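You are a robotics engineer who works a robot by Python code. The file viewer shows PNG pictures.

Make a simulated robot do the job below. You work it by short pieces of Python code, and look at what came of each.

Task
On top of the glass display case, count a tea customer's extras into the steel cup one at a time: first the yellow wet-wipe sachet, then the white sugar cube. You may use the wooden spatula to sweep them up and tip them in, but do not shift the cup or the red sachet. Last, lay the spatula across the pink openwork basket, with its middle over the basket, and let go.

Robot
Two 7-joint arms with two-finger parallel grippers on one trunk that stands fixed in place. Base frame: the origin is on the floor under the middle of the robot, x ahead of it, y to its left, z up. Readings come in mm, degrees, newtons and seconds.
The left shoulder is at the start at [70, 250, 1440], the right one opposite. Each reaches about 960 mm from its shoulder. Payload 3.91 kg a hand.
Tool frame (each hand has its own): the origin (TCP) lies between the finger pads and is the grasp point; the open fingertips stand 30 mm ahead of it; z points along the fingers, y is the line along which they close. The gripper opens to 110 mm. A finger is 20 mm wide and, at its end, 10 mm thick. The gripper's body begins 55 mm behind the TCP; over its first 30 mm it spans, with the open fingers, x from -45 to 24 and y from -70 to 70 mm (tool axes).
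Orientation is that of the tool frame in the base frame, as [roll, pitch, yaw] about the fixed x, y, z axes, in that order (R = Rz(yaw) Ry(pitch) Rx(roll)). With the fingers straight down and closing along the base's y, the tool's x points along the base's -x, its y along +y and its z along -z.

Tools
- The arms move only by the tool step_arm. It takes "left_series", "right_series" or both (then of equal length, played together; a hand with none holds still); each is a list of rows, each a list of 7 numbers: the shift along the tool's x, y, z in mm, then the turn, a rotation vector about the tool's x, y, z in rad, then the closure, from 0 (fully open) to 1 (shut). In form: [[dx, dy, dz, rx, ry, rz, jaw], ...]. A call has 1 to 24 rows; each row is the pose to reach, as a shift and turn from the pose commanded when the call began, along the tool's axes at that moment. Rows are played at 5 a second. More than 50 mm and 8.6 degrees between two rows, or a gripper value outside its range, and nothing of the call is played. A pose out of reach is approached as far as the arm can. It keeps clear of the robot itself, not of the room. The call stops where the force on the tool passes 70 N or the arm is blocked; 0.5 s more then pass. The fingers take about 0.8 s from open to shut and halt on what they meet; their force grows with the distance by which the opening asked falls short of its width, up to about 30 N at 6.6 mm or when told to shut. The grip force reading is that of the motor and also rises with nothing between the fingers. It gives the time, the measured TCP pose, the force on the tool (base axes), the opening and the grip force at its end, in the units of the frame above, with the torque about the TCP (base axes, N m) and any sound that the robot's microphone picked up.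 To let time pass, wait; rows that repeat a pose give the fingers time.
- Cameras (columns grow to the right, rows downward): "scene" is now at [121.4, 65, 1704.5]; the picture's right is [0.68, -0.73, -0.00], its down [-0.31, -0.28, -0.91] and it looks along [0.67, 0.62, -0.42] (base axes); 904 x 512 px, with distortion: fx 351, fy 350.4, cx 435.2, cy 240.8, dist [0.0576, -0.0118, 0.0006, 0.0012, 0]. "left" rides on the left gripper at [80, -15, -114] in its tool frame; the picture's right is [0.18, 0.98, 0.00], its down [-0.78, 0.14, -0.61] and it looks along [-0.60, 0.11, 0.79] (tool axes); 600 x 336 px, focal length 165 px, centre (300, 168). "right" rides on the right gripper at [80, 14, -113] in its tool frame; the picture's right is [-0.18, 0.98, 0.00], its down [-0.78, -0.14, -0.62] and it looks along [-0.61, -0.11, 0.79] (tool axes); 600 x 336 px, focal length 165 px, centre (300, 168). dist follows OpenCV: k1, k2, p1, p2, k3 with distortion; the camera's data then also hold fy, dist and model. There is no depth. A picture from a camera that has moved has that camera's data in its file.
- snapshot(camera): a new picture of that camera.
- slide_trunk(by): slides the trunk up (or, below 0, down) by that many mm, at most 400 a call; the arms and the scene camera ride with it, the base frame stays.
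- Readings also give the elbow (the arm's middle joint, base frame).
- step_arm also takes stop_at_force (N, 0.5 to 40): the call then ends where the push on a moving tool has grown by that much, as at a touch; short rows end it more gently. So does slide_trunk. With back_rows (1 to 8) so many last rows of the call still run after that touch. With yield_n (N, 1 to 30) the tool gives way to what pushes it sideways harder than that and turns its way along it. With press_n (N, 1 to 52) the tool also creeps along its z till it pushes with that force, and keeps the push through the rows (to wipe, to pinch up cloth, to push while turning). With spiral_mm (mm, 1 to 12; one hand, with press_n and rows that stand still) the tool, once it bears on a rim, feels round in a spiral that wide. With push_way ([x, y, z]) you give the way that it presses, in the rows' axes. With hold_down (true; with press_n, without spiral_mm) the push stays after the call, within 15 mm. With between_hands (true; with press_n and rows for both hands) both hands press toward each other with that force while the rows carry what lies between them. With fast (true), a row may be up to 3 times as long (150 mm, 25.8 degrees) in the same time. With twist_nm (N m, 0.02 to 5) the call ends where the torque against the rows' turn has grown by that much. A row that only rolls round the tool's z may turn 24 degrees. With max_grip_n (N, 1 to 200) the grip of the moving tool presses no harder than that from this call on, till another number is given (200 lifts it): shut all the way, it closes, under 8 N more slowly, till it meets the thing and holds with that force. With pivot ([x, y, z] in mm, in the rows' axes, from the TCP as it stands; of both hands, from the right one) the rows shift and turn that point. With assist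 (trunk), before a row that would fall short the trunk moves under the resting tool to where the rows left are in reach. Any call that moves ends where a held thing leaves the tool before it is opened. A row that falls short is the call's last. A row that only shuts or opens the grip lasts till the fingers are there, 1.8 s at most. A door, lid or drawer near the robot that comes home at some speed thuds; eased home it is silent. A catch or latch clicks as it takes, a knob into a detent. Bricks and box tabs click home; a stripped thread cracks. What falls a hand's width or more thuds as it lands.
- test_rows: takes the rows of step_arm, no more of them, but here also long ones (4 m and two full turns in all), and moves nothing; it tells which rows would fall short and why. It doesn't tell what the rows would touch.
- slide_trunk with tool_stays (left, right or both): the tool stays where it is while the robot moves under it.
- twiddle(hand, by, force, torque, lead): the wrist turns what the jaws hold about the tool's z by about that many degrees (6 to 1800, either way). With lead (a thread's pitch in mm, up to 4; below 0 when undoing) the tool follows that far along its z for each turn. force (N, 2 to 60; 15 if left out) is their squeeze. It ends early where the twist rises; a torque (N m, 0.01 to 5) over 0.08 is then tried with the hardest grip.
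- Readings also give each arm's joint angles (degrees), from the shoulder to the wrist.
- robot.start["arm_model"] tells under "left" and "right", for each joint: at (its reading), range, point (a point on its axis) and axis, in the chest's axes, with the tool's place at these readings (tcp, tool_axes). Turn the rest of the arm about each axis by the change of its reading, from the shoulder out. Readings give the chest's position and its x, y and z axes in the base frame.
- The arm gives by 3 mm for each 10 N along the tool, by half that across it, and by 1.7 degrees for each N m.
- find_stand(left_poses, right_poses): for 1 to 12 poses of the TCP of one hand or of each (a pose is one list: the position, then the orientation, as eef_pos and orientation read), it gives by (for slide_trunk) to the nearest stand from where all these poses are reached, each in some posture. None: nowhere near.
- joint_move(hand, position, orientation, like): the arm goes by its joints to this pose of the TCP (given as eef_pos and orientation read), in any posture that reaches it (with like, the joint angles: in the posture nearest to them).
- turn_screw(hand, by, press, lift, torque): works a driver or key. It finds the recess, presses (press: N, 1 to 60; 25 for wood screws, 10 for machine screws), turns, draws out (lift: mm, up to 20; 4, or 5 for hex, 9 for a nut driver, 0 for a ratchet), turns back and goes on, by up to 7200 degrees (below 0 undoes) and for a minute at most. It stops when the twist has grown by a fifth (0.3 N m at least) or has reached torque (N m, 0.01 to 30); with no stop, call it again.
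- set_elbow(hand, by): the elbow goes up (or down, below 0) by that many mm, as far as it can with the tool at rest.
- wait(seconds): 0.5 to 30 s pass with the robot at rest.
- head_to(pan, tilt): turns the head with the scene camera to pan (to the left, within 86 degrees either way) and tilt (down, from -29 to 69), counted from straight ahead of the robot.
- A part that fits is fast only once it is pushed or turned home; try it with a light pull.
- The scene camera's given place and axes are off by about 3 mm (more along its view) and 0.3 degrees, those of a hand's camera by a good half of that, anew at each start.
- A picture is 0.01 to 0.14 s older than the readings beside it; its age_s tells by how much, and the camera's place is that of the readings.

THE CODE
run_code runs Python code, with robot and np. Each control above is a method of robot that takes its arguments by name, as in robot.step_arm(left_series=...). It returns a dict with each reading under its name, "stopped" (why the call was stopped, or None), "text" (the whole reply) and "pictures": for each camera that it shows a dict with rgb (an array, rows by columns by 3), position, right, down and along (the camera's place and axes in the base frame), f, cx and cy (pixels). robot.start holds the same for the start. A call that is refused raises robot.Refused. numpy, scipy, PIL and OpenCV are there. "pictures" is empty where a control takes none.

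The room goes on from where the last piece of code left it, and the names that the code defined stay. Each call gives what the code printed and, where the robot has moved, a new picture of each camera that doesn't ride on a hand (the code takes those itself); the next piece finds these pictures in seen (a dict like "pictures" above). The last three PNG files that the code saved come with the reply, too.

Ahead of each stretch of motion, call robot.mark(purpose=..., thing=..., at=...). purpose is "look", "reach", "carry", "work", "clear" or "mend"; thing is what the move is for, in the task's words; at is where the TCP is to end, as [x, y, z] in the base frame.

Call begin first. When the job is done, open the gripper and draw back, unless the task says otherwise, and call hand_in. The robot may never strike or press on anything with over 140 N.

Request:
begin()

```text
The code runs in /workdir/runs/start0.
time_s: 0.0
left_eef_pos: [337.0, 372.3, 1735.1]
left_orientation: [-179.9, 0.0, -180.0]
left_force: [-0.3, 0.0, 0.4]
left_moment: [0.02, 0.0, 0.0]
left_opening: 109.9
left_gripper_force: 0.0
left_joint angles: [10.1, 140.3, 28.2, 91.8, -31.5, 115.2, -155.0]
left_elbow: [32.9, 498.4, 1752.1]
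right_eef_pos: [343.0, 54.9, 1765.4]
right_orientation: [-180.0, 0.0, -180.0]
right_force: [0.4, 0.1, -0.5]
right_moment: [0.03, 0.0, 0.01]
right_opening: 110.2
right_gripper_force: 0.0
right_joint angles: [149.4, 5.3, -84.9, 68.9, -33.6, 115.1, -99.9]
right_elbow: [270.1, -265.8, 1785.1]
trunk travel left (down, up): [-875.0, 65.0]
chest position: [4.0, 2.0, 1440.2]
chest axes: [[1.0, 0.0, -0.0021], [0.0, 1.0, -0.0014], [0.0021, 0.0014, 1.0]]
head pan, tilt: [42.8, 24.7]
at 0 s; pictures: scene
```

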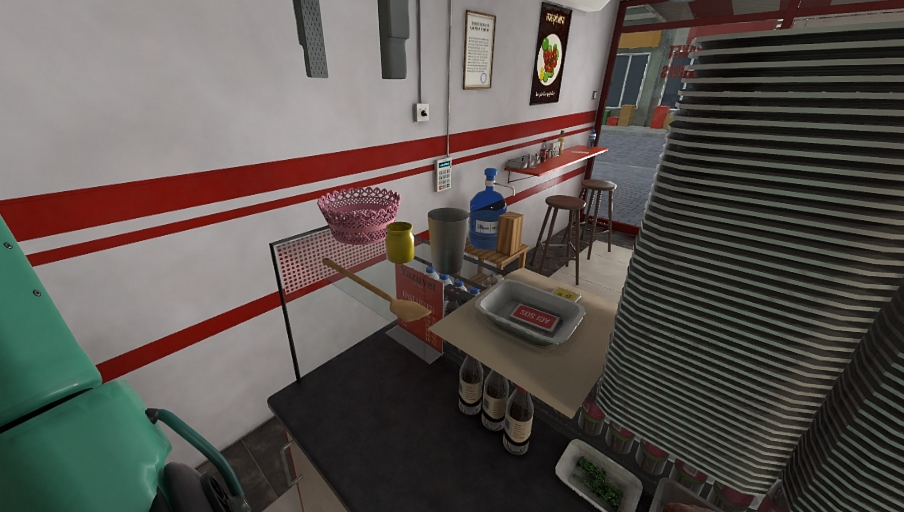

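```python
import numpy as np, cv2, json
from PIL import Image
print(robot.start.keys())
for k,v in robot.start.items():
    if k not in('pictures',): print(k, v)
P={}
for c in ['scene','left','right']:
    r=robot.snapshot(camera=c)
    p=r['pictures'][c]; P[c]=p
    print(c,{k:v for k,v in p.items() if k!='rgb'})
def save(p,name,scale=2,crop=None):
    im=p['rgb'] if isinstance(p,dict) else p
    if crop: im=im[crop[1]:crop[3],crop[0]:crop[2]]
    Image.fromarray(cv2.resize(im,None,fx=scale,fy=scale,interpolation=cv2.INTER_CUBIC)).save(name)
save(P['scene'],'s.png',4,(290,160,650,430))
save(P['left'],'l.png',2.5)
save(P['right'],'r.png',2.5)
```

```text
dict_keys(['stopped', 'text', 'time_s', 'left_eef_pos', 'left_orientation', 'left_force', 'left_moment', 'left_opening', 'left_gripper_force', 'left_joint angles', 'left_elbow', 'right_eef_pos', 'right_orientation', 'right_force', 'right_moment', 'right_opening', 'right_gripper_force', 'right_joint angles', 'right_elbow', 'trunk travel left (down, up)', 'chest position', 'chest axes', 'head pan, tilt', 'pictures', 'arm_model'])
stopped None
text time_s: 0.0
left_eef_pos: [337.0, 372.3, 1735.1]
left_orientation: [-179.9, 0.0, -180.0]
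left_force: [-0.3, 0.0, 0.4]
left_moment: [0.02, 0.0, 0.0]
left_opening: 109.9
left_gripper_force: 0.0
left_joint angles: [10.1, 140.3, 28.2, 91.8, -31.5, 115.2, -155.0]
left_elbow: [32.9, 498.4, 1752.1]
right_eef_pos: [343.0, 54.9, 1765.4]
right_orientation: [-180.0, 0.0, -180.0]
right_force: [0.4, 0.1, -0.5]
right_moment: [0.03, 0.0, 0.01]
right_opening: 110.2
right_gripper_force: 0.0
right_joint angles: [149.4, 5.3, -84.9, 68.9, -33.6, 115.1, -99.9]
right_elbow: [270.1, -265.8, 1785.1]
trunk travel left (down, up): [-875.0, 65.0]
chest position: [4.0, 2.0, 1440.2]
chest axes: [[1.0, 0.0, -0.0021], [0.0, 1.0, -0.0014], [0.0021, 0.0014, 1.0]]
head pan, tilt: [42.8, 24.7]
time_s 0.0
left_eef_pos [337.0, 372.3, 1735.1]
left_orientation [-179.9, 0.0, -180.0]
left_force [-0.3, 0.0, 0.4]
left_moment [0.02, 0.0, 0.0]
left_opening 109.9
left_gripper_force 0.0
left_joint angles [10.1, 140.3, 28.2, 91.8, -31.5, 115.2, -155.0]
left_elbow [32.9, 498.4, 1752.1]
right_eef_pos [343.0, 54.9, 1765.4]
right_orientation [-180.0, 0.0, -180.0]
right_force [0.4, 0.1, -0.5]
right_moment [0.03, 0.0, 0.01]
right_opening 110.2
right_gripper_force 0.0
right_joint angles [149.4, 5.3, -84.9, 68.9, -33.6, 115.1, -99.9]
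right_elbow [270.1, -265.8, 1785.1]
trunk travel left (down, up) [-875.0, 65.0]
chest position [4.0, 2.0, 1440.2]
chest axes [[1.0, 0.0, -0.0021], [0.0, 1.0, -0.0014], [0.0021, 0.0014, 1.0]]
head pan, tilt [42.8, 24.7]
arm_model {'left': {'at': [10.05, 140.28, 28.16, 91.77, -31.55, 115.23, -154.99], 'range': [[-66.0, 170.0], [-23.0, 147.0], [-147.0, 147.0], [2.0, 144.0], [-164.0, 164.0], [-115.0, 115.0], [-172.0, 172.0]], 'point': [[66.9, 172.4, 0.7], [66.9, 248.0, 0.8], [50.6, 324.5, 91.8], [28.8, 495.9, 313.1], [123.5, 463.0, 379.2], [329.4, 366.6, 487.0], [329.6, 366.7, 432.0]], 'axis': [[0.0, -1.0, -0.0014], [0.9843, -0.0002, 0.1767], [0.1359, -0.6379, -0.758], [0.564, 0.6789, -0.4702], [-0.8183, 0.3831, -0.4284], [0.4227, 0.9063, 0.003], [-0.0034, -0.0017, 1.0]], 'slides': [False, False, False, False, False, False, False], 'tcp': [330.1, 367.0, 297.0], 'tool_axes': [[-1.0, -0.0001, -0.0034], [-0.0001, 1.0, 0.0017], [0.0034, 0.0017, -1.0]]}, 'right': {'at': [149.37, 5.33, -84.87, 68.87, -33.63, 115.11, -99.88], 'range': [[-66.0, 170.0], [-23.0, 147.0], [-147.0, 147.0], [2.0, 144.0], [-164.0, 164.0], [-115.0, 115.0], [-172.0, 172.0]], 'point': [[66.9, -176.4, 0.2], [66.9, -252.0, 0.1], [127.6, -263.3, 103.0], [268.5, -269.9, 345.7], [296.4, -173.3, 411.4], [335.2, 50.9, 518.9], [335.4, 51.0, 463.9]], 'axis': [[0.0, -1.0, -0.0014], [0.8615, 0.0007, -0.5077], [0.5055, -0.0941, 0.8577], [-0.8623, -0.0897, 0.4984], [0.1542, 0.8909, 0.4272], [-0.9851, 0.1718, -0.0028], [0.0033, 0.0026, -1.0]], 'slides': [False, False, False, False, False, False, False], 'tcp': [335.8, 51.4, 328.9], 'tool_axes': [[-1.0, 0.0002, -0.0033], [0.0002, 1.0, 0.0026], [0.0033, 0.0026, -1.0]]}}
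scene {'position': array([ 121.4,   65. , 1704.5]), 'right': array([ 6.791e-01, -7.340e-01, -4.000e-04]), 'down': array([-0.3081, -0.2846, -0.9078]), 'along': array([ 0.6662,  0.6166, -0.4194]), 'f': 351.0, 'cx': 435.2, 'cy': 240.8, 'fy': 350.4, 'dist': array([ 0.0576, -0.0118,  0.0006,  0.0012,  0.    ]), 'model': 'radial', 'age_s': 0.04}
left {'position': array([ 258. ,  357.4, 1847.5]), 'right': array([-0.1792,  0.9838, -0.0011]), 'down': array([0.7759, 0.142 , 0.6147]), 'along': array([ 0.6049,  0.1093, -0.7888]), 'f': 165.4, 'cx': 300.0, 'cy': 168.0, 'age_s': 0.044}
right {'position': array([ 264.3,   72.4, 1880.2]), 'right': array([ 1.782e-01,  9.840e-01, -4.000e-04]), 'down': array([ 0.7764, -0.1404,  0.6145]), 'along': array([ 0.6046, -0.1098, -0.7889]), 'f': 165.4, 'cx': 300.0, 'cy': 168.0, 'age_s': 0.036}
at 0 s; pictures: s.png, l.png, r.png
```

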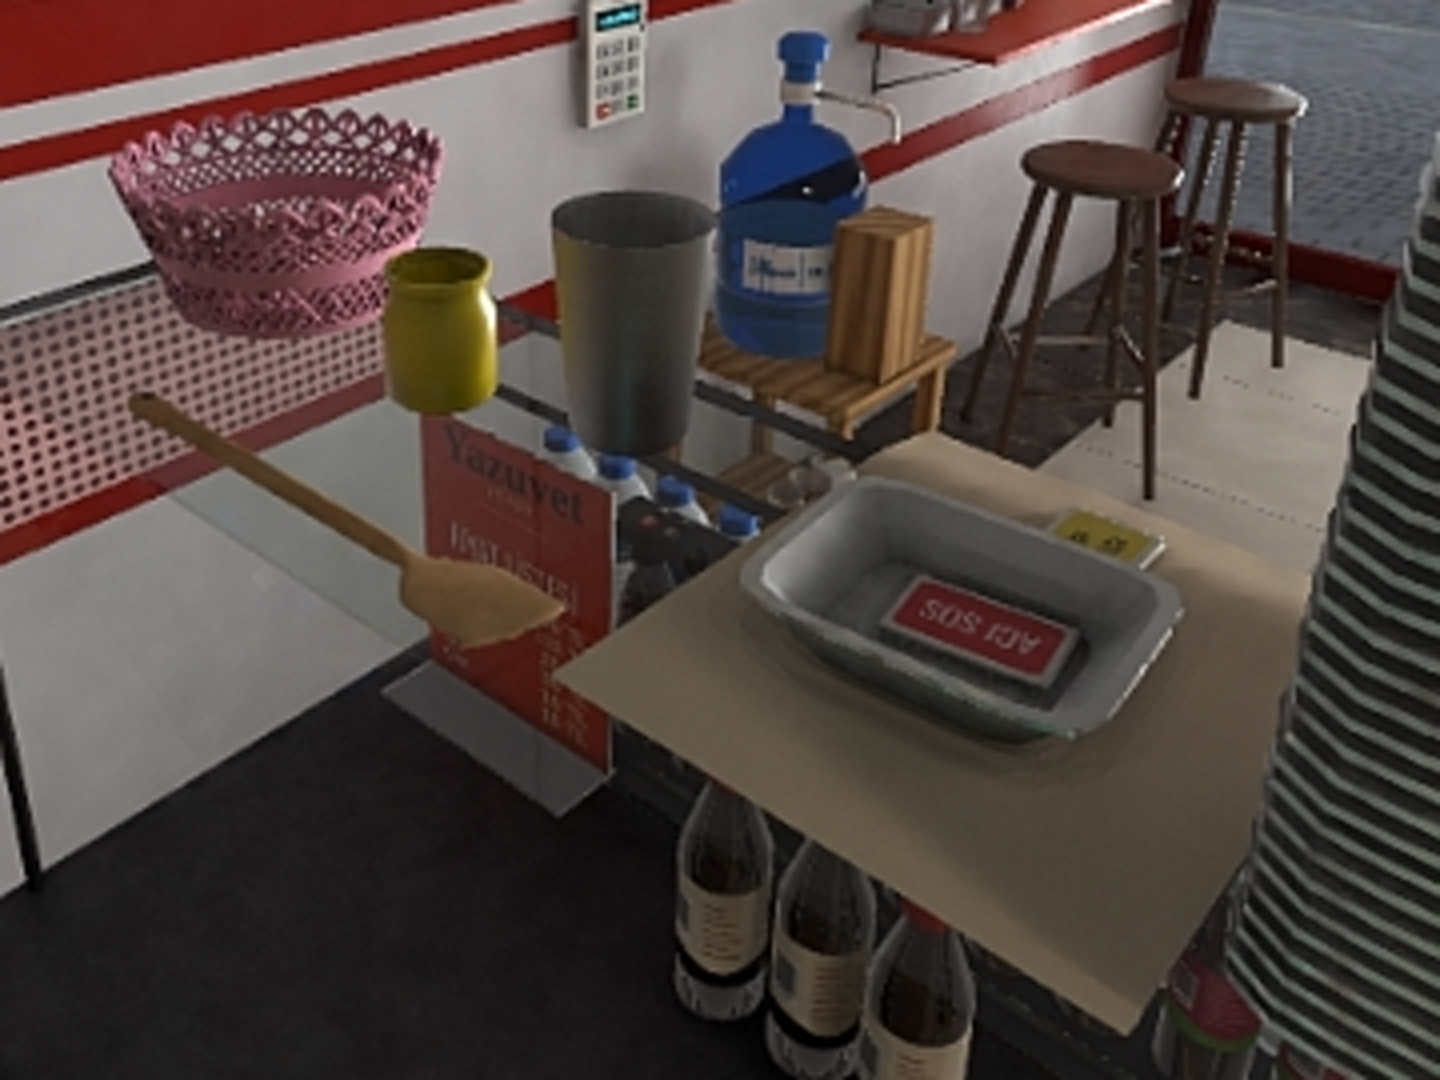

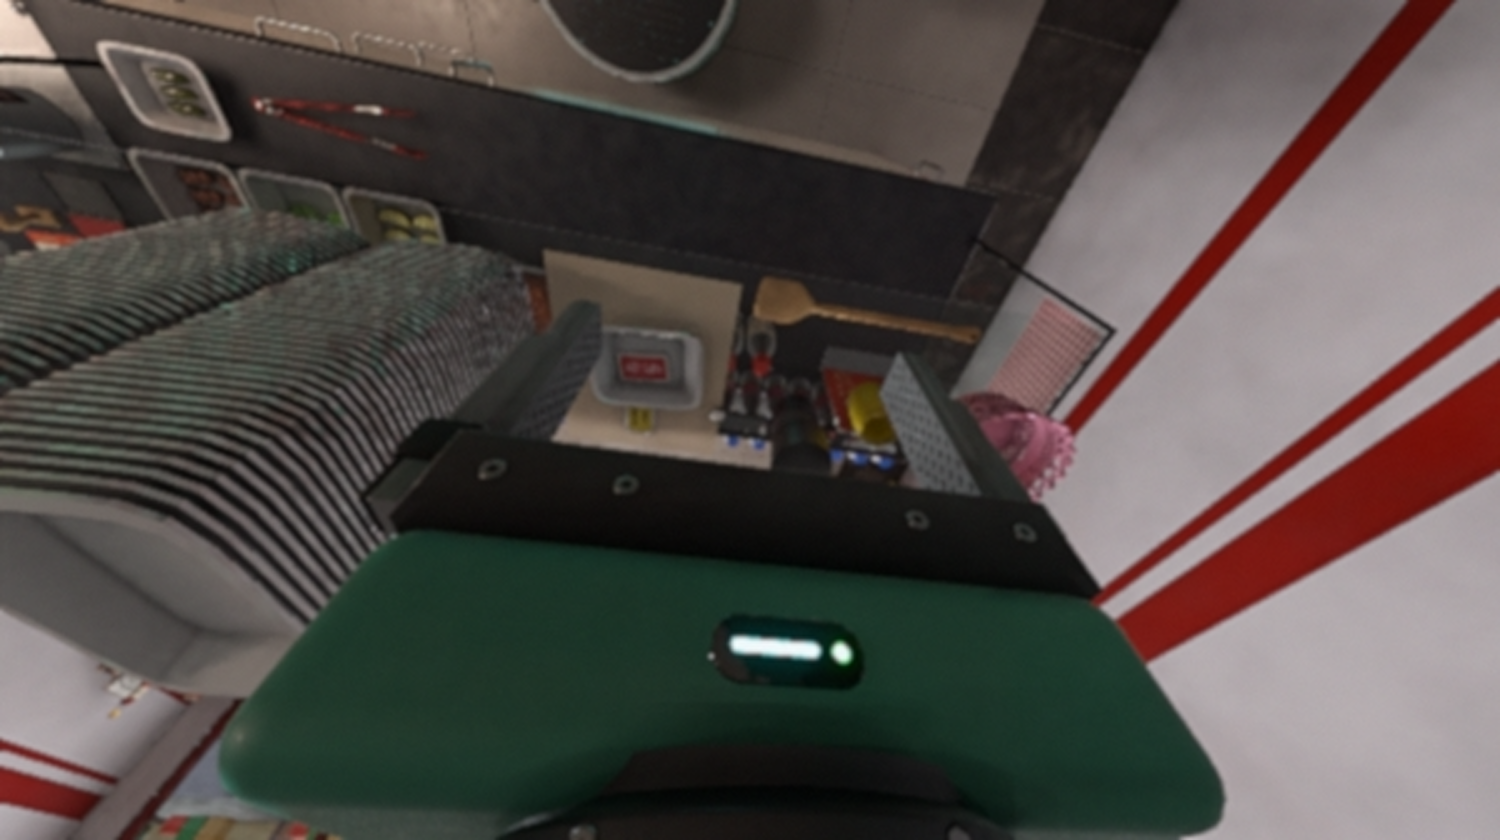

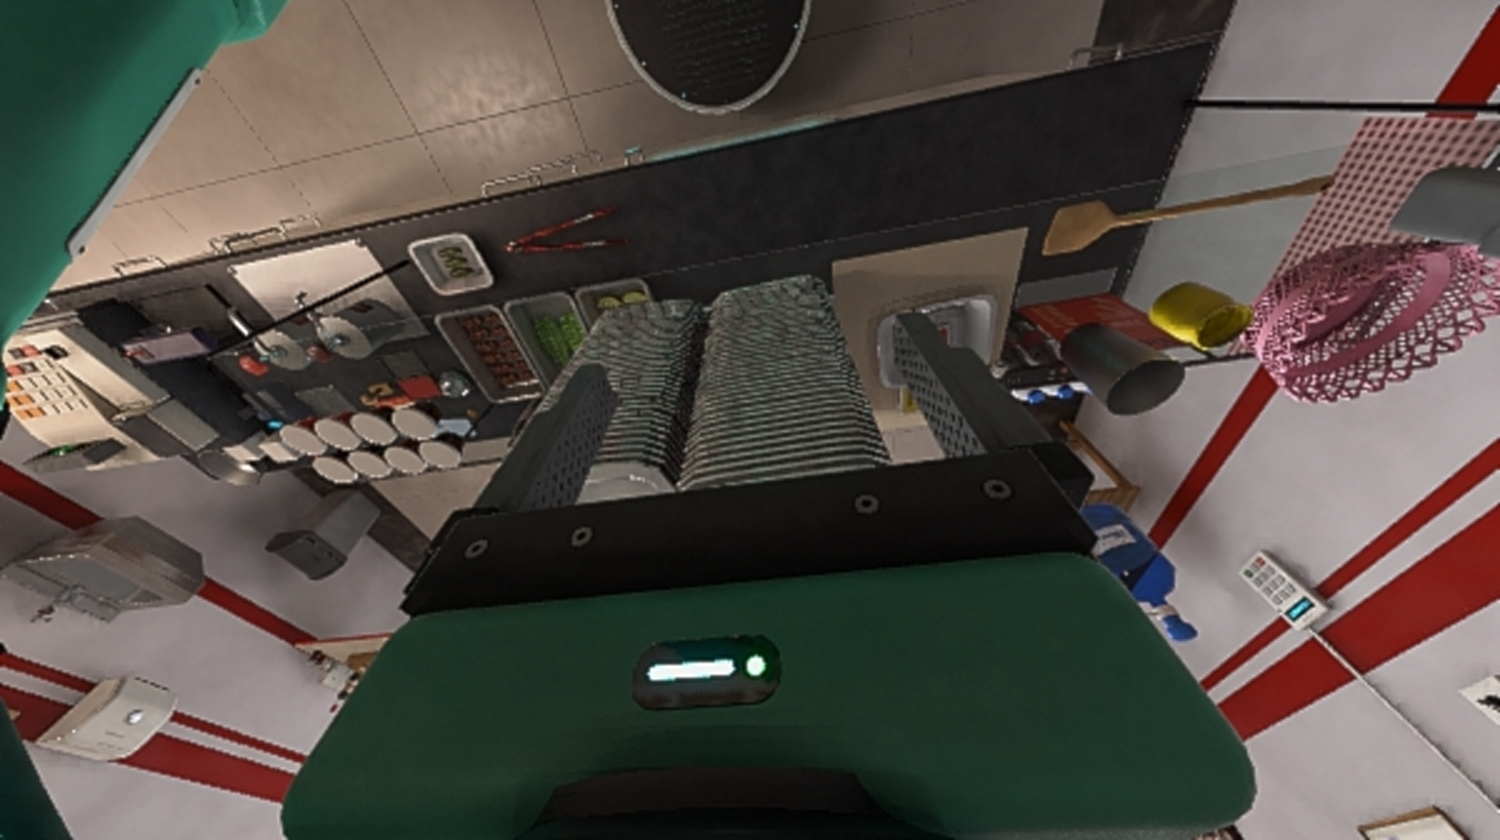

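```python
def avg(c,n=6):
    ims=[]
    for i in range(n):
        p=robot.snapshot(camera=c)['pictures'][c]; ims.append(p['rgb'].astype(np.float32))
    q=dict(p); q['rgb']=np.clip(np.mean(ims,0),0,255).astype(np.uint8); return q
for c in ['scene','left','right']: P[c]=avg(c)
def grid(p,name,crop,scale,step=10,gain=1.0):
    im=p['rgb'][crop[1]:crop[3],crop[0]:crop[2]].astype(np.float32)
    im=np.clip(255*(im/255)**(1/gain),0,255).astype(np.uint8)
    im=cv2.resize(im,None,fx=scale,fy=scale,interpolation=cv2.INTER_CUBIC)
    im=np.ascontiguousarray(im)
    for x in range((crop[0]+step-1)//step*step,crop[2],step):
        X=int((x-crop[0]+.5)*scale); cv2.line(im,(X,0),(X,8),(0,255,255),1); cv2.putText(im,str(x),(X-12,22),0,0.4,(0,255,255),1)
    for y in range((crop[1]+step-1)//step*step,crop[3],step):
        Y=int((y-crop[1]+.5)*scale); cv2.line(im,(0,Y),(8,Y),(0,255,255),1); cv2.putText(im,str(y),(10,Y+4),0,0.4,(0,255,255),1)
    Image.fromarray(im).save(name)
grid(P['scene'],'s.png',(460,250,620,360),9,gain=1.3)
grid(P['left'],'l.png',(210,90,400,200),7.5,gain=1.4)
grid(P['right'],'r.png',(330,60,520,200),7.5,gain=1.4)
```

```text
at 0 s; pictures: s.png, l.png, r.png
```

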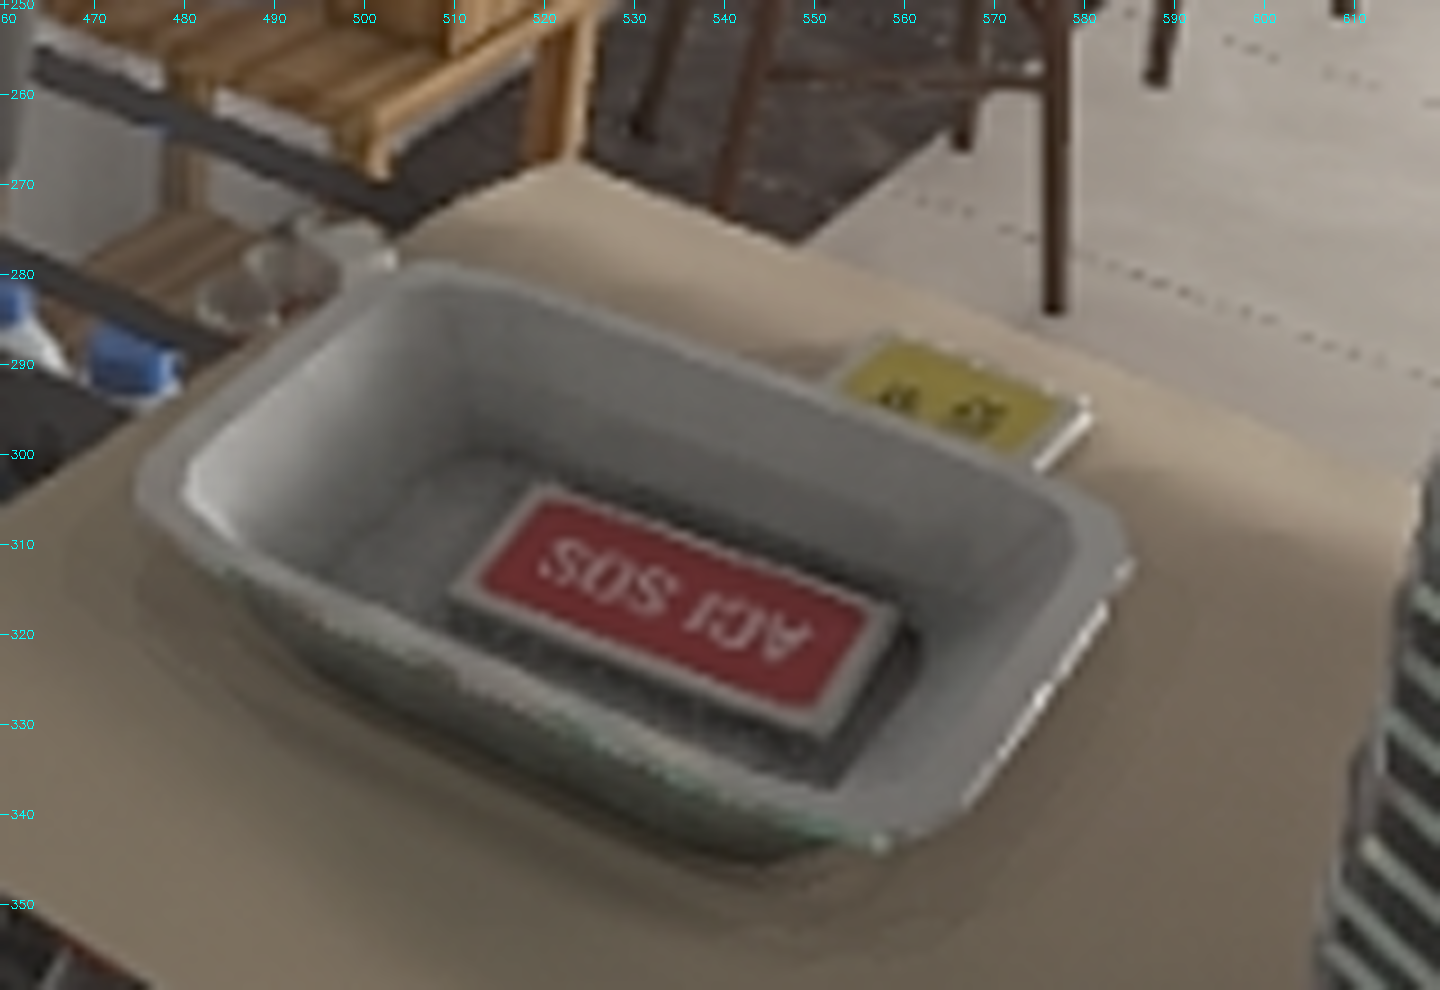

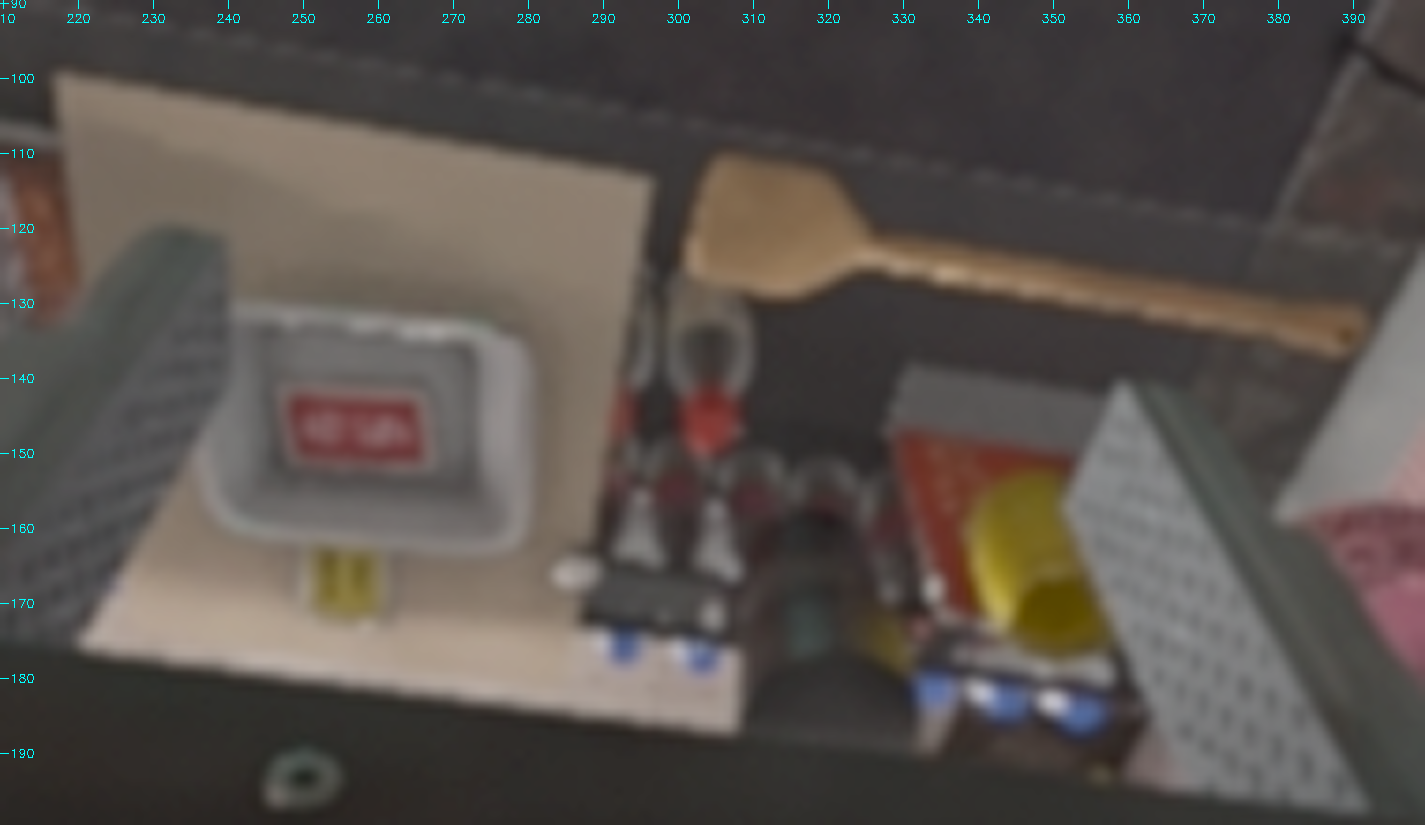

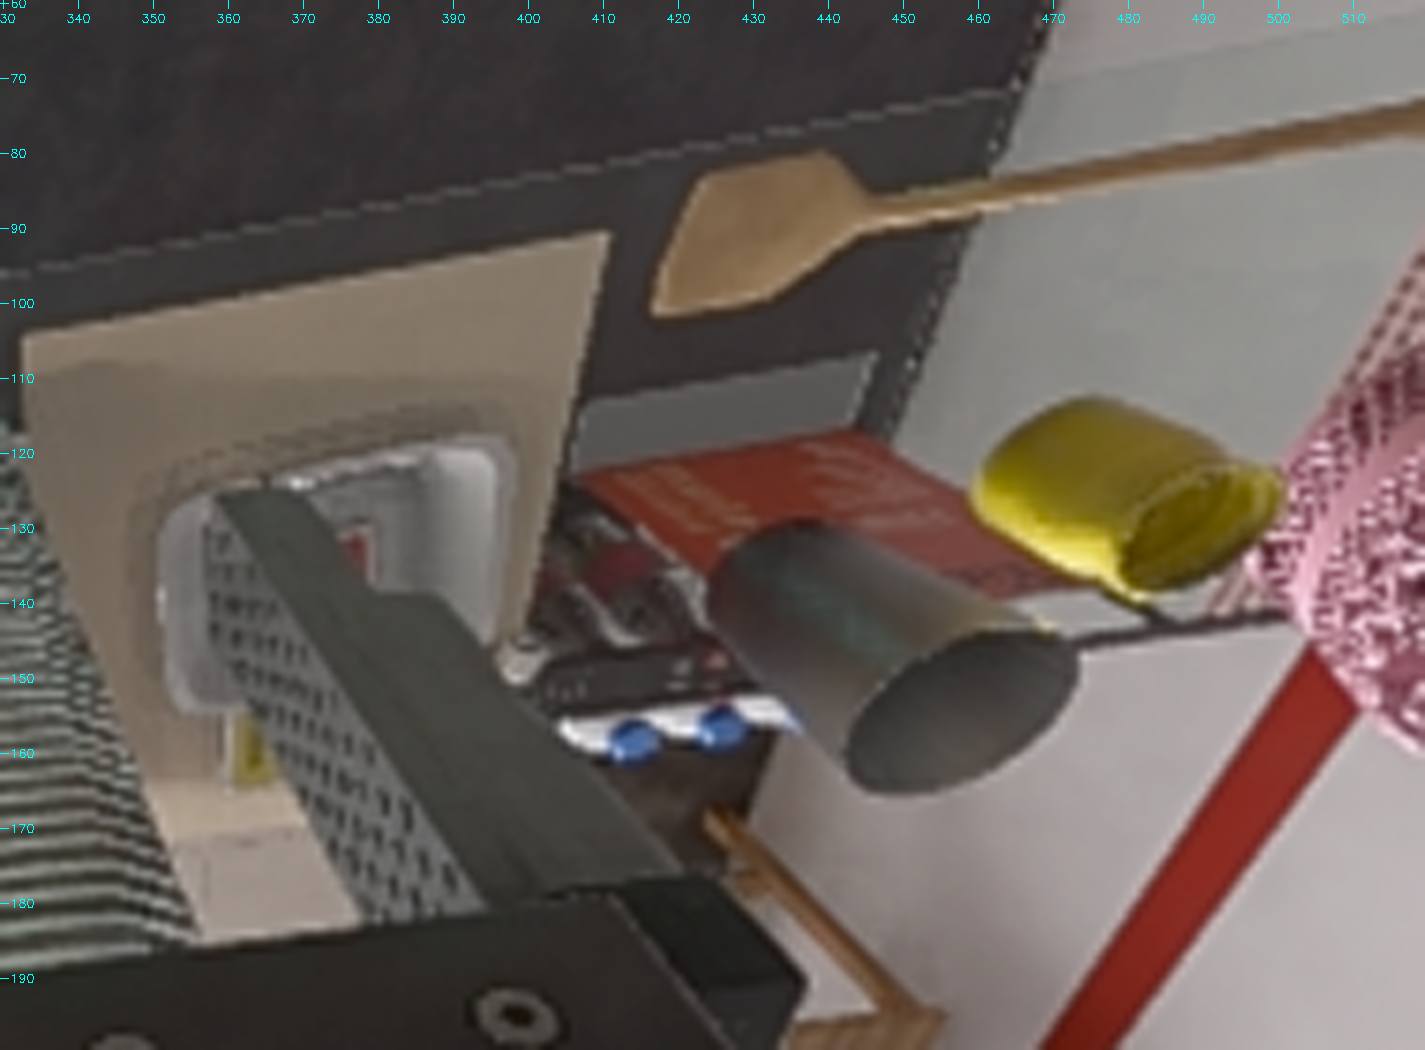

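```python
from scipy.spatial.transform import Rotation as Rot
def ray(p,uv):
    u,v=uv
    if 'dist' in p and p.get('dist') is not None:
        K=np.array([[p['f'],0,p['cx']],[0,p.get('fy',p['f']),p['cy']],[0,0,1.]])
        x,y=cv2.undistortPoints(np.array([[[u,v]]],float),K,np.array(p['dist'],float))[0,0]
    else:
        x=(u-p['cx'])/p['f']; y=(v-p['cy'])/p['f']
    d=np.array(p['along'])+x*np.array(p['right'])+y*np.array(p['down'])
    return np.array(p['position'],float), d/np.linalg.norm(d)
def proj(p,X):
    X=np.atleast_2d(np.array(X,float))-p['position']
    c=np.stack([X@p['right'],X@p['down'],X@p['along']],1)
    if 'dist' in p and p.get('dist') is not None:
        K=np.array([[p['f'],0,p['cx']],[0,p.get('fy',p['f']),p['cy']],[0,0,1.]])
        return cv2.projectPoints(c,np.zeros(3),np.zeros(3),K,np.array(p['dist'],float))[0][:,0]
    return np.stack([p['cx']+p['f']*c[:,0]/c[:,2],p['cy']+p['f']*c[:,1]/c[:,2]],1)
def tri(*obs):
    A=np.zeros((3,3));b=np.zeros(3)
    for p,uv in obs:
        o,d=ray(p,uv); M=np.eye(3)-np.outer(d,d); A+=M;b+=M@o
    X=np.linalg.solve(A,b)
    return X.round(1),[ (proj(p,X)[0]-uv).round(1).tolist() for p,uv in obs]
def onz(p,uv,z):
    o,d=ray(p,uv); return (o+d*(z-o[2])/d[2]).round(1)
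S,L,R=P['scene'],P['left'],P['right']
print('paper nl',tri((S,(428.3,328.3)),(L,(296.5,113.3)),(R,(411,90.5))))
print('paper nr',tri((S,(571.7,418.3)),(L,(216.8,99.2)),(R,(332.5,104.5))))
print('cube',tri((S,(499,277)),(L,(286,166)),(R,(399,148.3))))
print('sachet far right',tri((S,(581,294.5)),(L,(249.3,172)),(R,(359.5,164.7))))
print('red',tri((S,(519,303)),(L,(266.5,152.6))))
print('spat tip far',tri((S,(431,311.3)),(L,(301,126)),(R,(416.5,101.5))))
print('spat tip near',tri((S,(407,321.5)),(L,(305,110)),(R,(423,83))))
grid(P['scene'],'s.png',(305,175,485,335),7,gain=1.3)
grid(P['right'],'r.png',(430,50,600,180),8,gain=1.4)
grid(P['left'],'l.png',(320,100,460,220),8,gain=1.4)
```

```text
paper nl (array([ 440.6,  377.7, 1345.2]), [[-1.1, 0.3], [-0.5, 1.3], [-0.1, -0.9]])
paper nr (array([ 438.8,  144.6, 1347.7]), [[1.3, 0.3], [0.1, 0.9], [0.2, -1.0]])
cube (array([ 637.2,  373.1, 1356. ]), [[0.6, -0.1], [0.1, 0.5], [-0.0, -0.7]])
sachet far right (array([ 694.7,  236.7, 1350.1]), [[1.3, -0.1], [0.2, 0.1], [0.3, -0.4]])
red (array([ 585.2,  298.8, 1358.4]), [[0.9, -0.5], [0.3, -0.4]])
spat tip far (array([ 475.,  400., 1349.]), [[0.9, -0.1], [0.1, 0.7], [0.2, -1.2]])
spat tip near (array([ 420.8,  401.1, 1357.4]), [[0.6, 0.3], [-0.1, 1.0], [0.5, -1.4]])
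at 0 s; pictures: s.png, r.png, l.png
```

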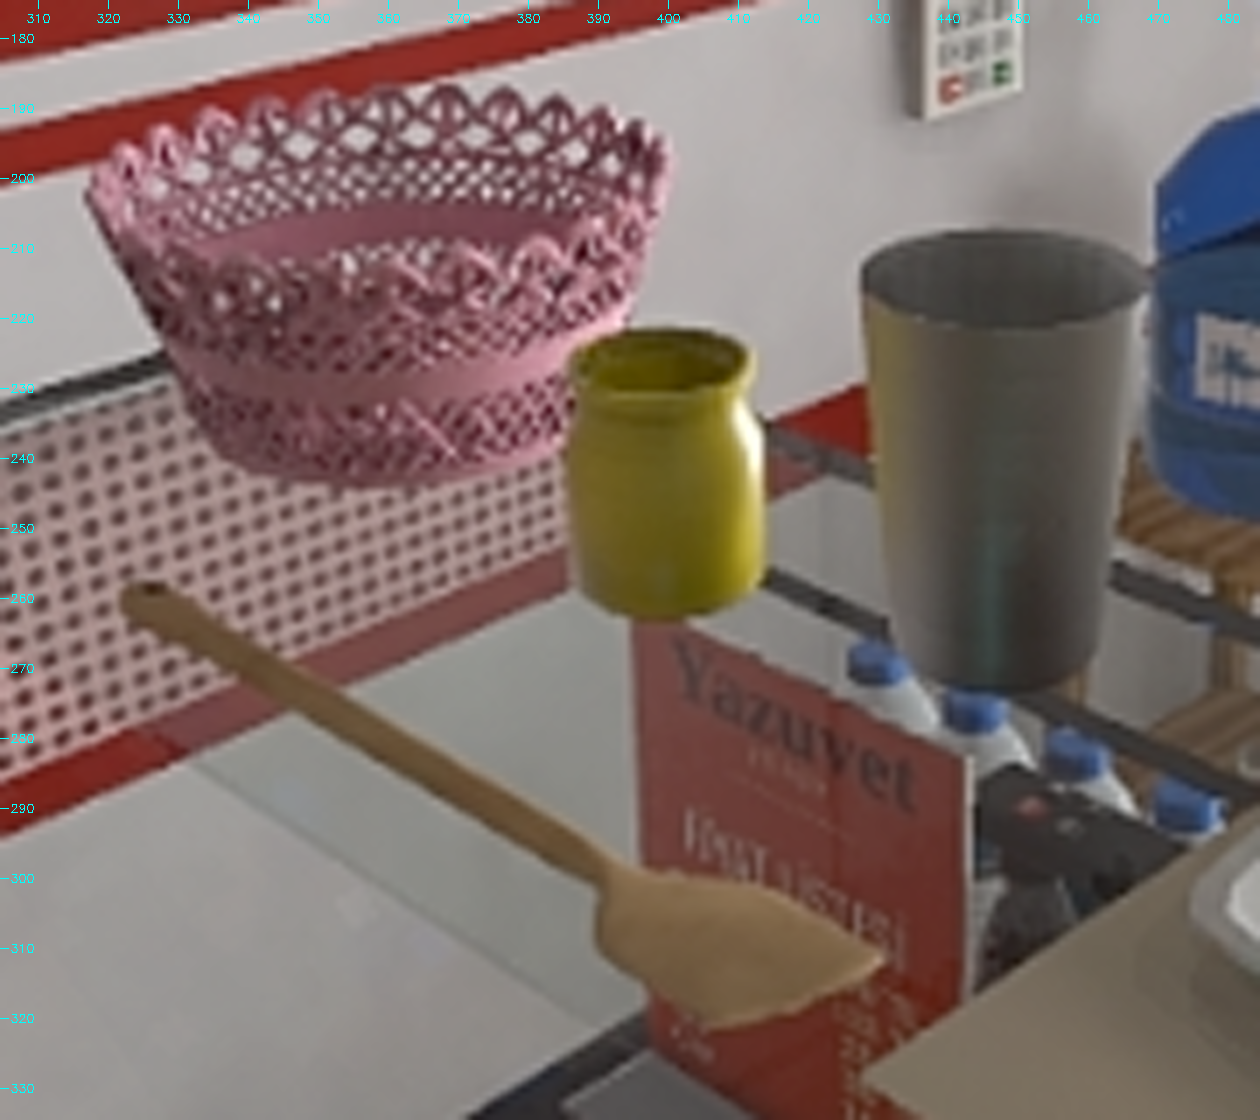

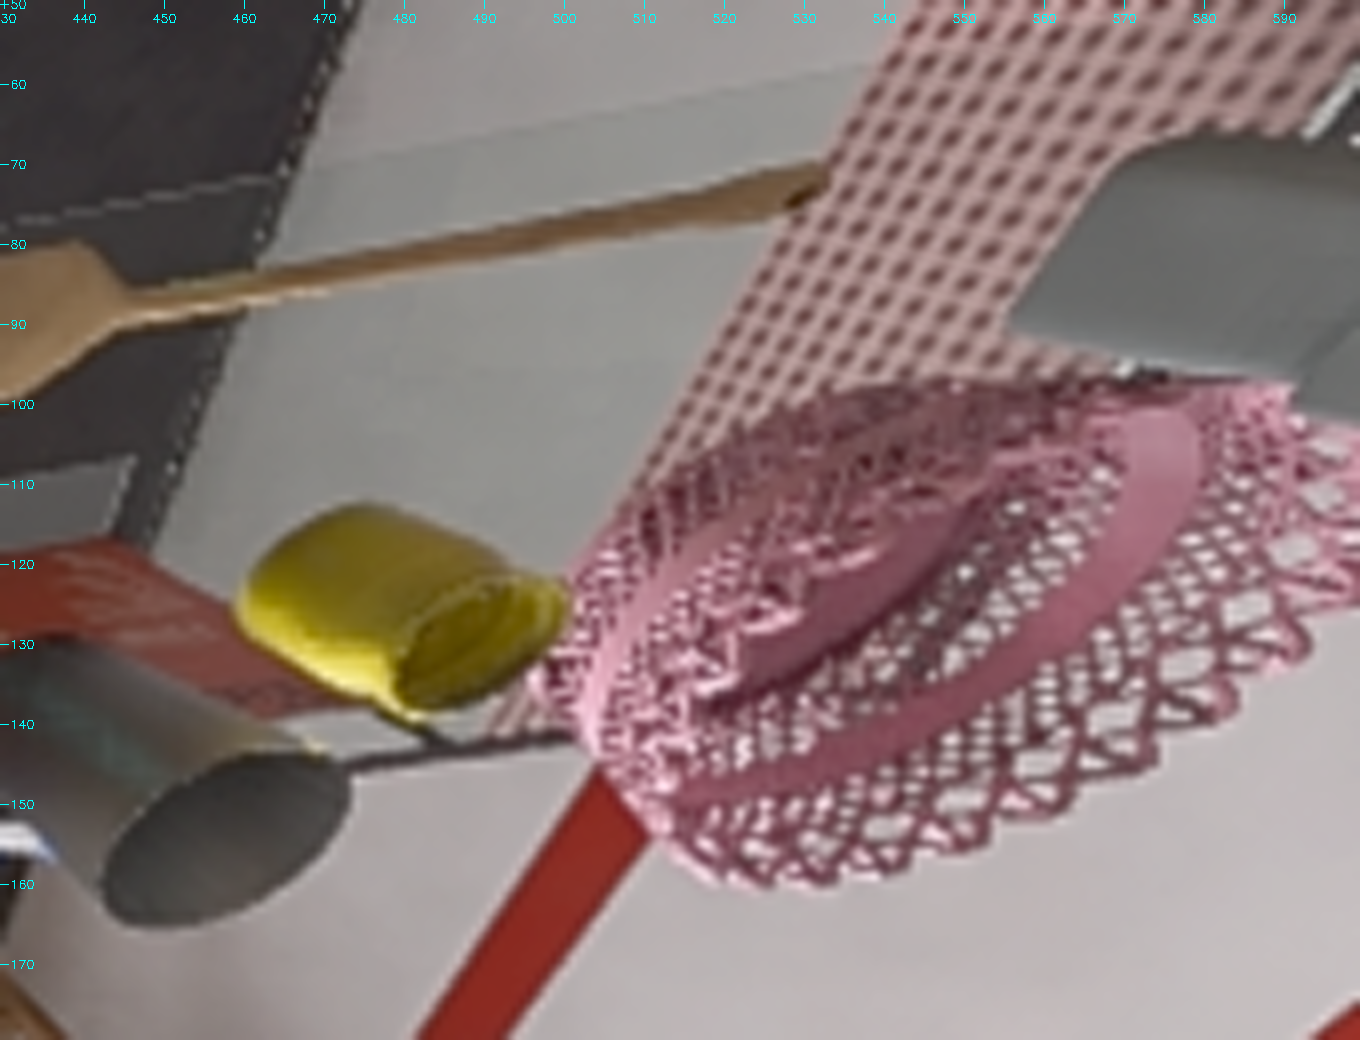

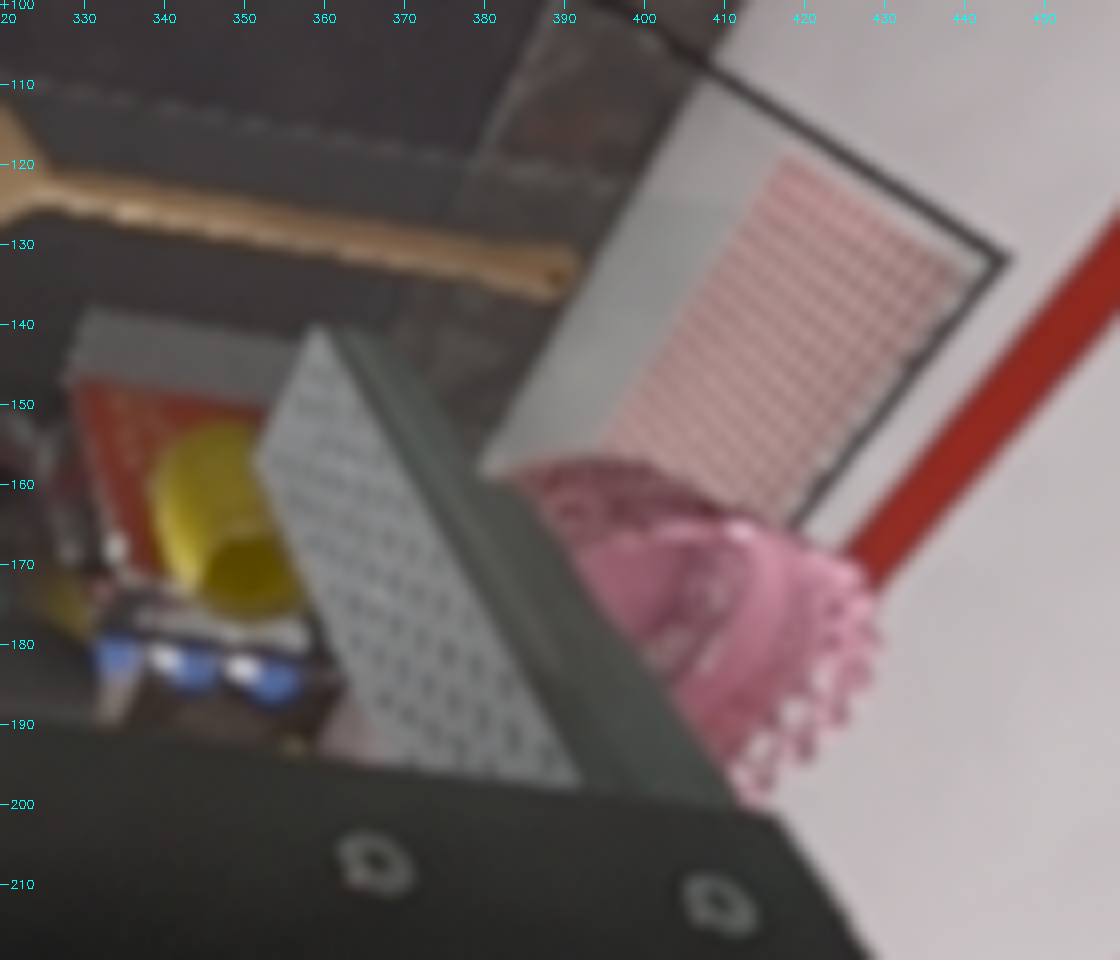

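```python
from scipy.optimize import least_squares
def fitcircle(obs,x0):
    def res(x):
        out=[]
        for p,uvs in obs:
            t=np.linspace(0,2*np.pi,720)
            c=proj(p,np.stack([x[0]+x[3]*np.cos(t),x[1]+x[3]*np.sin(t),x[2]+0*t],1))
            for uv in uvs: out.append(np.min(np.linalg.norm(c-uv,axis=1)))
        return out
    r=least_squares(res,x0,diff_step=1e-3); return r.x.round(1),np.round(r.fun,1)
print('cup',tri((S,(448.5,214)),(R,(458,154.7))))
print('cup rim',fitcircle([(S,[(427.5,213.3),(447,207.2),(469.5,213.5),(449,221),(435,219),(462,219.5)]),(R,[(442.5,159),(450,165.3),(465,160),(473.4,149),(464,143.7),(450,148.5)])],[640,480,1460,45]))
print('jar rim',fitcircle([(S,[(385.7,226.5),(399,221.2),(412.3,226.5),(398,232)]),(R,[(479,135),(484,138.7),(500.7,125),(494,121.5),(484,126)])],[600,570,1420,25]))
print('basket',fitcircle([(S,[(317,200),(328,192.3),(350,187.3),(368,186.8),(384,188.5),(400,195),(381,208.5),(361,210),(336,211)]),(R,[(525,160),(541,158.7),(562,151),(582,139),(592,131),(520,126),(540,115),(560,106)]),(L,[(429,178),(425,170),(412,165),(425,189),(420,194.5),(414,200)])],[620,740,1450,110]))
print('hole',tri((S,(326,259)),(L,(388.7,133.8)),(R,(529.5,74.3))))
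print('neck',tri((S,(391,299)),(L,(325,123.7)),(R,(446,87.8))))
print('tray nl',tri((S,(475,306)),(L,(280,134)),(R,(397.5,118.5))))
print('tray fr',tri((S,(584,309)),(L,(240,159.5)),(R,(354,153.5))))
print('tray fl',tri((S,(507,279)),(L,(278.7,162))))
for n,uv in dict(nr=(560,343),fr=(584,309),fl=(507,279),nl=(475,306)).items(): print(n,onz(S,uv,1380))
for n,uv in dict(fl=(557,286.7),fr=(581,294.5)).items(): print('sachet',n,onz(S,uv,1352))
for uv in [(523,267),(616,303)]: print('paper far',onz(S,uv,1347))
for uv in [(240,97),(330,110.5),(390,121)]: print('glass edge',onz(L,uv,1347))
for uv in [(335,95.5),(400,83),(460,72)]: print('glass edge',onz(R,uv,1347))
grid(P['scene'],'s.png',(560,0,904,512),2.5,step=20,gain=1.3)
grid(P['right'],'r.png',(200,80,400,220),7,gain=1.4)
grid(P['left'],'l.png',(0,60,260,300),5,step=20,gain=1.4)
```

```text
cup (array([ 621.3,  492.8, 1460.1]), [[-0.4, -0.2], [-0.4, 0.1]])
cup rim (array([ 620.9,  491.4, 1460.8,   40.7]), array([0.5, 0.3, 0.6, 0.2, 0.3, 0.1, 0.3, 0.3, 0.2, 0.1, 0.6, 0.1]))
jar rim (array([ 578.6,  594.4, 1417.3,   28. ]), array([0. , 0.4, 0.5, 0.4, 0.8, 0.2, 0.2, 0. , 0.1]))
basket (array([ 601.5,  759.5, 1439.2,  101.3]), array([0.3, 0. , 0.1, 0.4, 0.9, 1. , 0.5, 2. , 0.4, 0.1, 0.7, 0.9, 0.6,
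       0.5, 4. , 0.4, 2.6, 0.3, 0.7, 0.8, 0.5, 0.6, 0.2]))
hole (array([ 449.2,  683.8, 1357. ]), [[-0.2, -0.1], [-0.4, 1.4], [0.0, -1.7]])
neck (array([ 449.6,  472.3, 1353.5]), [[0.9, -0.4], [0.3, 0.0], [-0.0, -0.5]])
tray nl (array([ 506.9,  336.9, 1373.3]), [[-0.8, -0.0], [-0.3, 1.9], [-0.4, -1.7]])
tray fr (array([ 625.5,  208.7, 1368.7]), [[0.4, 0.1], [0.0, -0.1], [0.1, 0.0]])
tray fl (array([ 609.9,  343.1, 1374.5]), [[-1.0, 0.5], [-0.4, 0.4]])
nr [ 510.2  197.1 1380. ]
fr [ 608.3  204.3 1380. ]
fl [ 604.4  338.2 1380. ]
nl [ 500.   330.5 1380. ]
sachet fl [ 685.4  279.7 1352. ]
sachet fr [ 689.9  237.4 1352. ]
paper far [ 717.7  367.9 1347. ]
paper far [ 712.9  185.9 1347. ]
glass edge [ 418.2  210.6 1347. ]
glass edge [ 409.1  476.4 1347. ]
glass edge [ 407.   671.1 1347. ]
glass edge [ 416.4  153.  1347. ]
glass edge [ 415.5  341.3 1347. ]
glass edge [ 416.1  502.1 1347. ]
at 0 s; pictures: s.png, r.png, l.png
```

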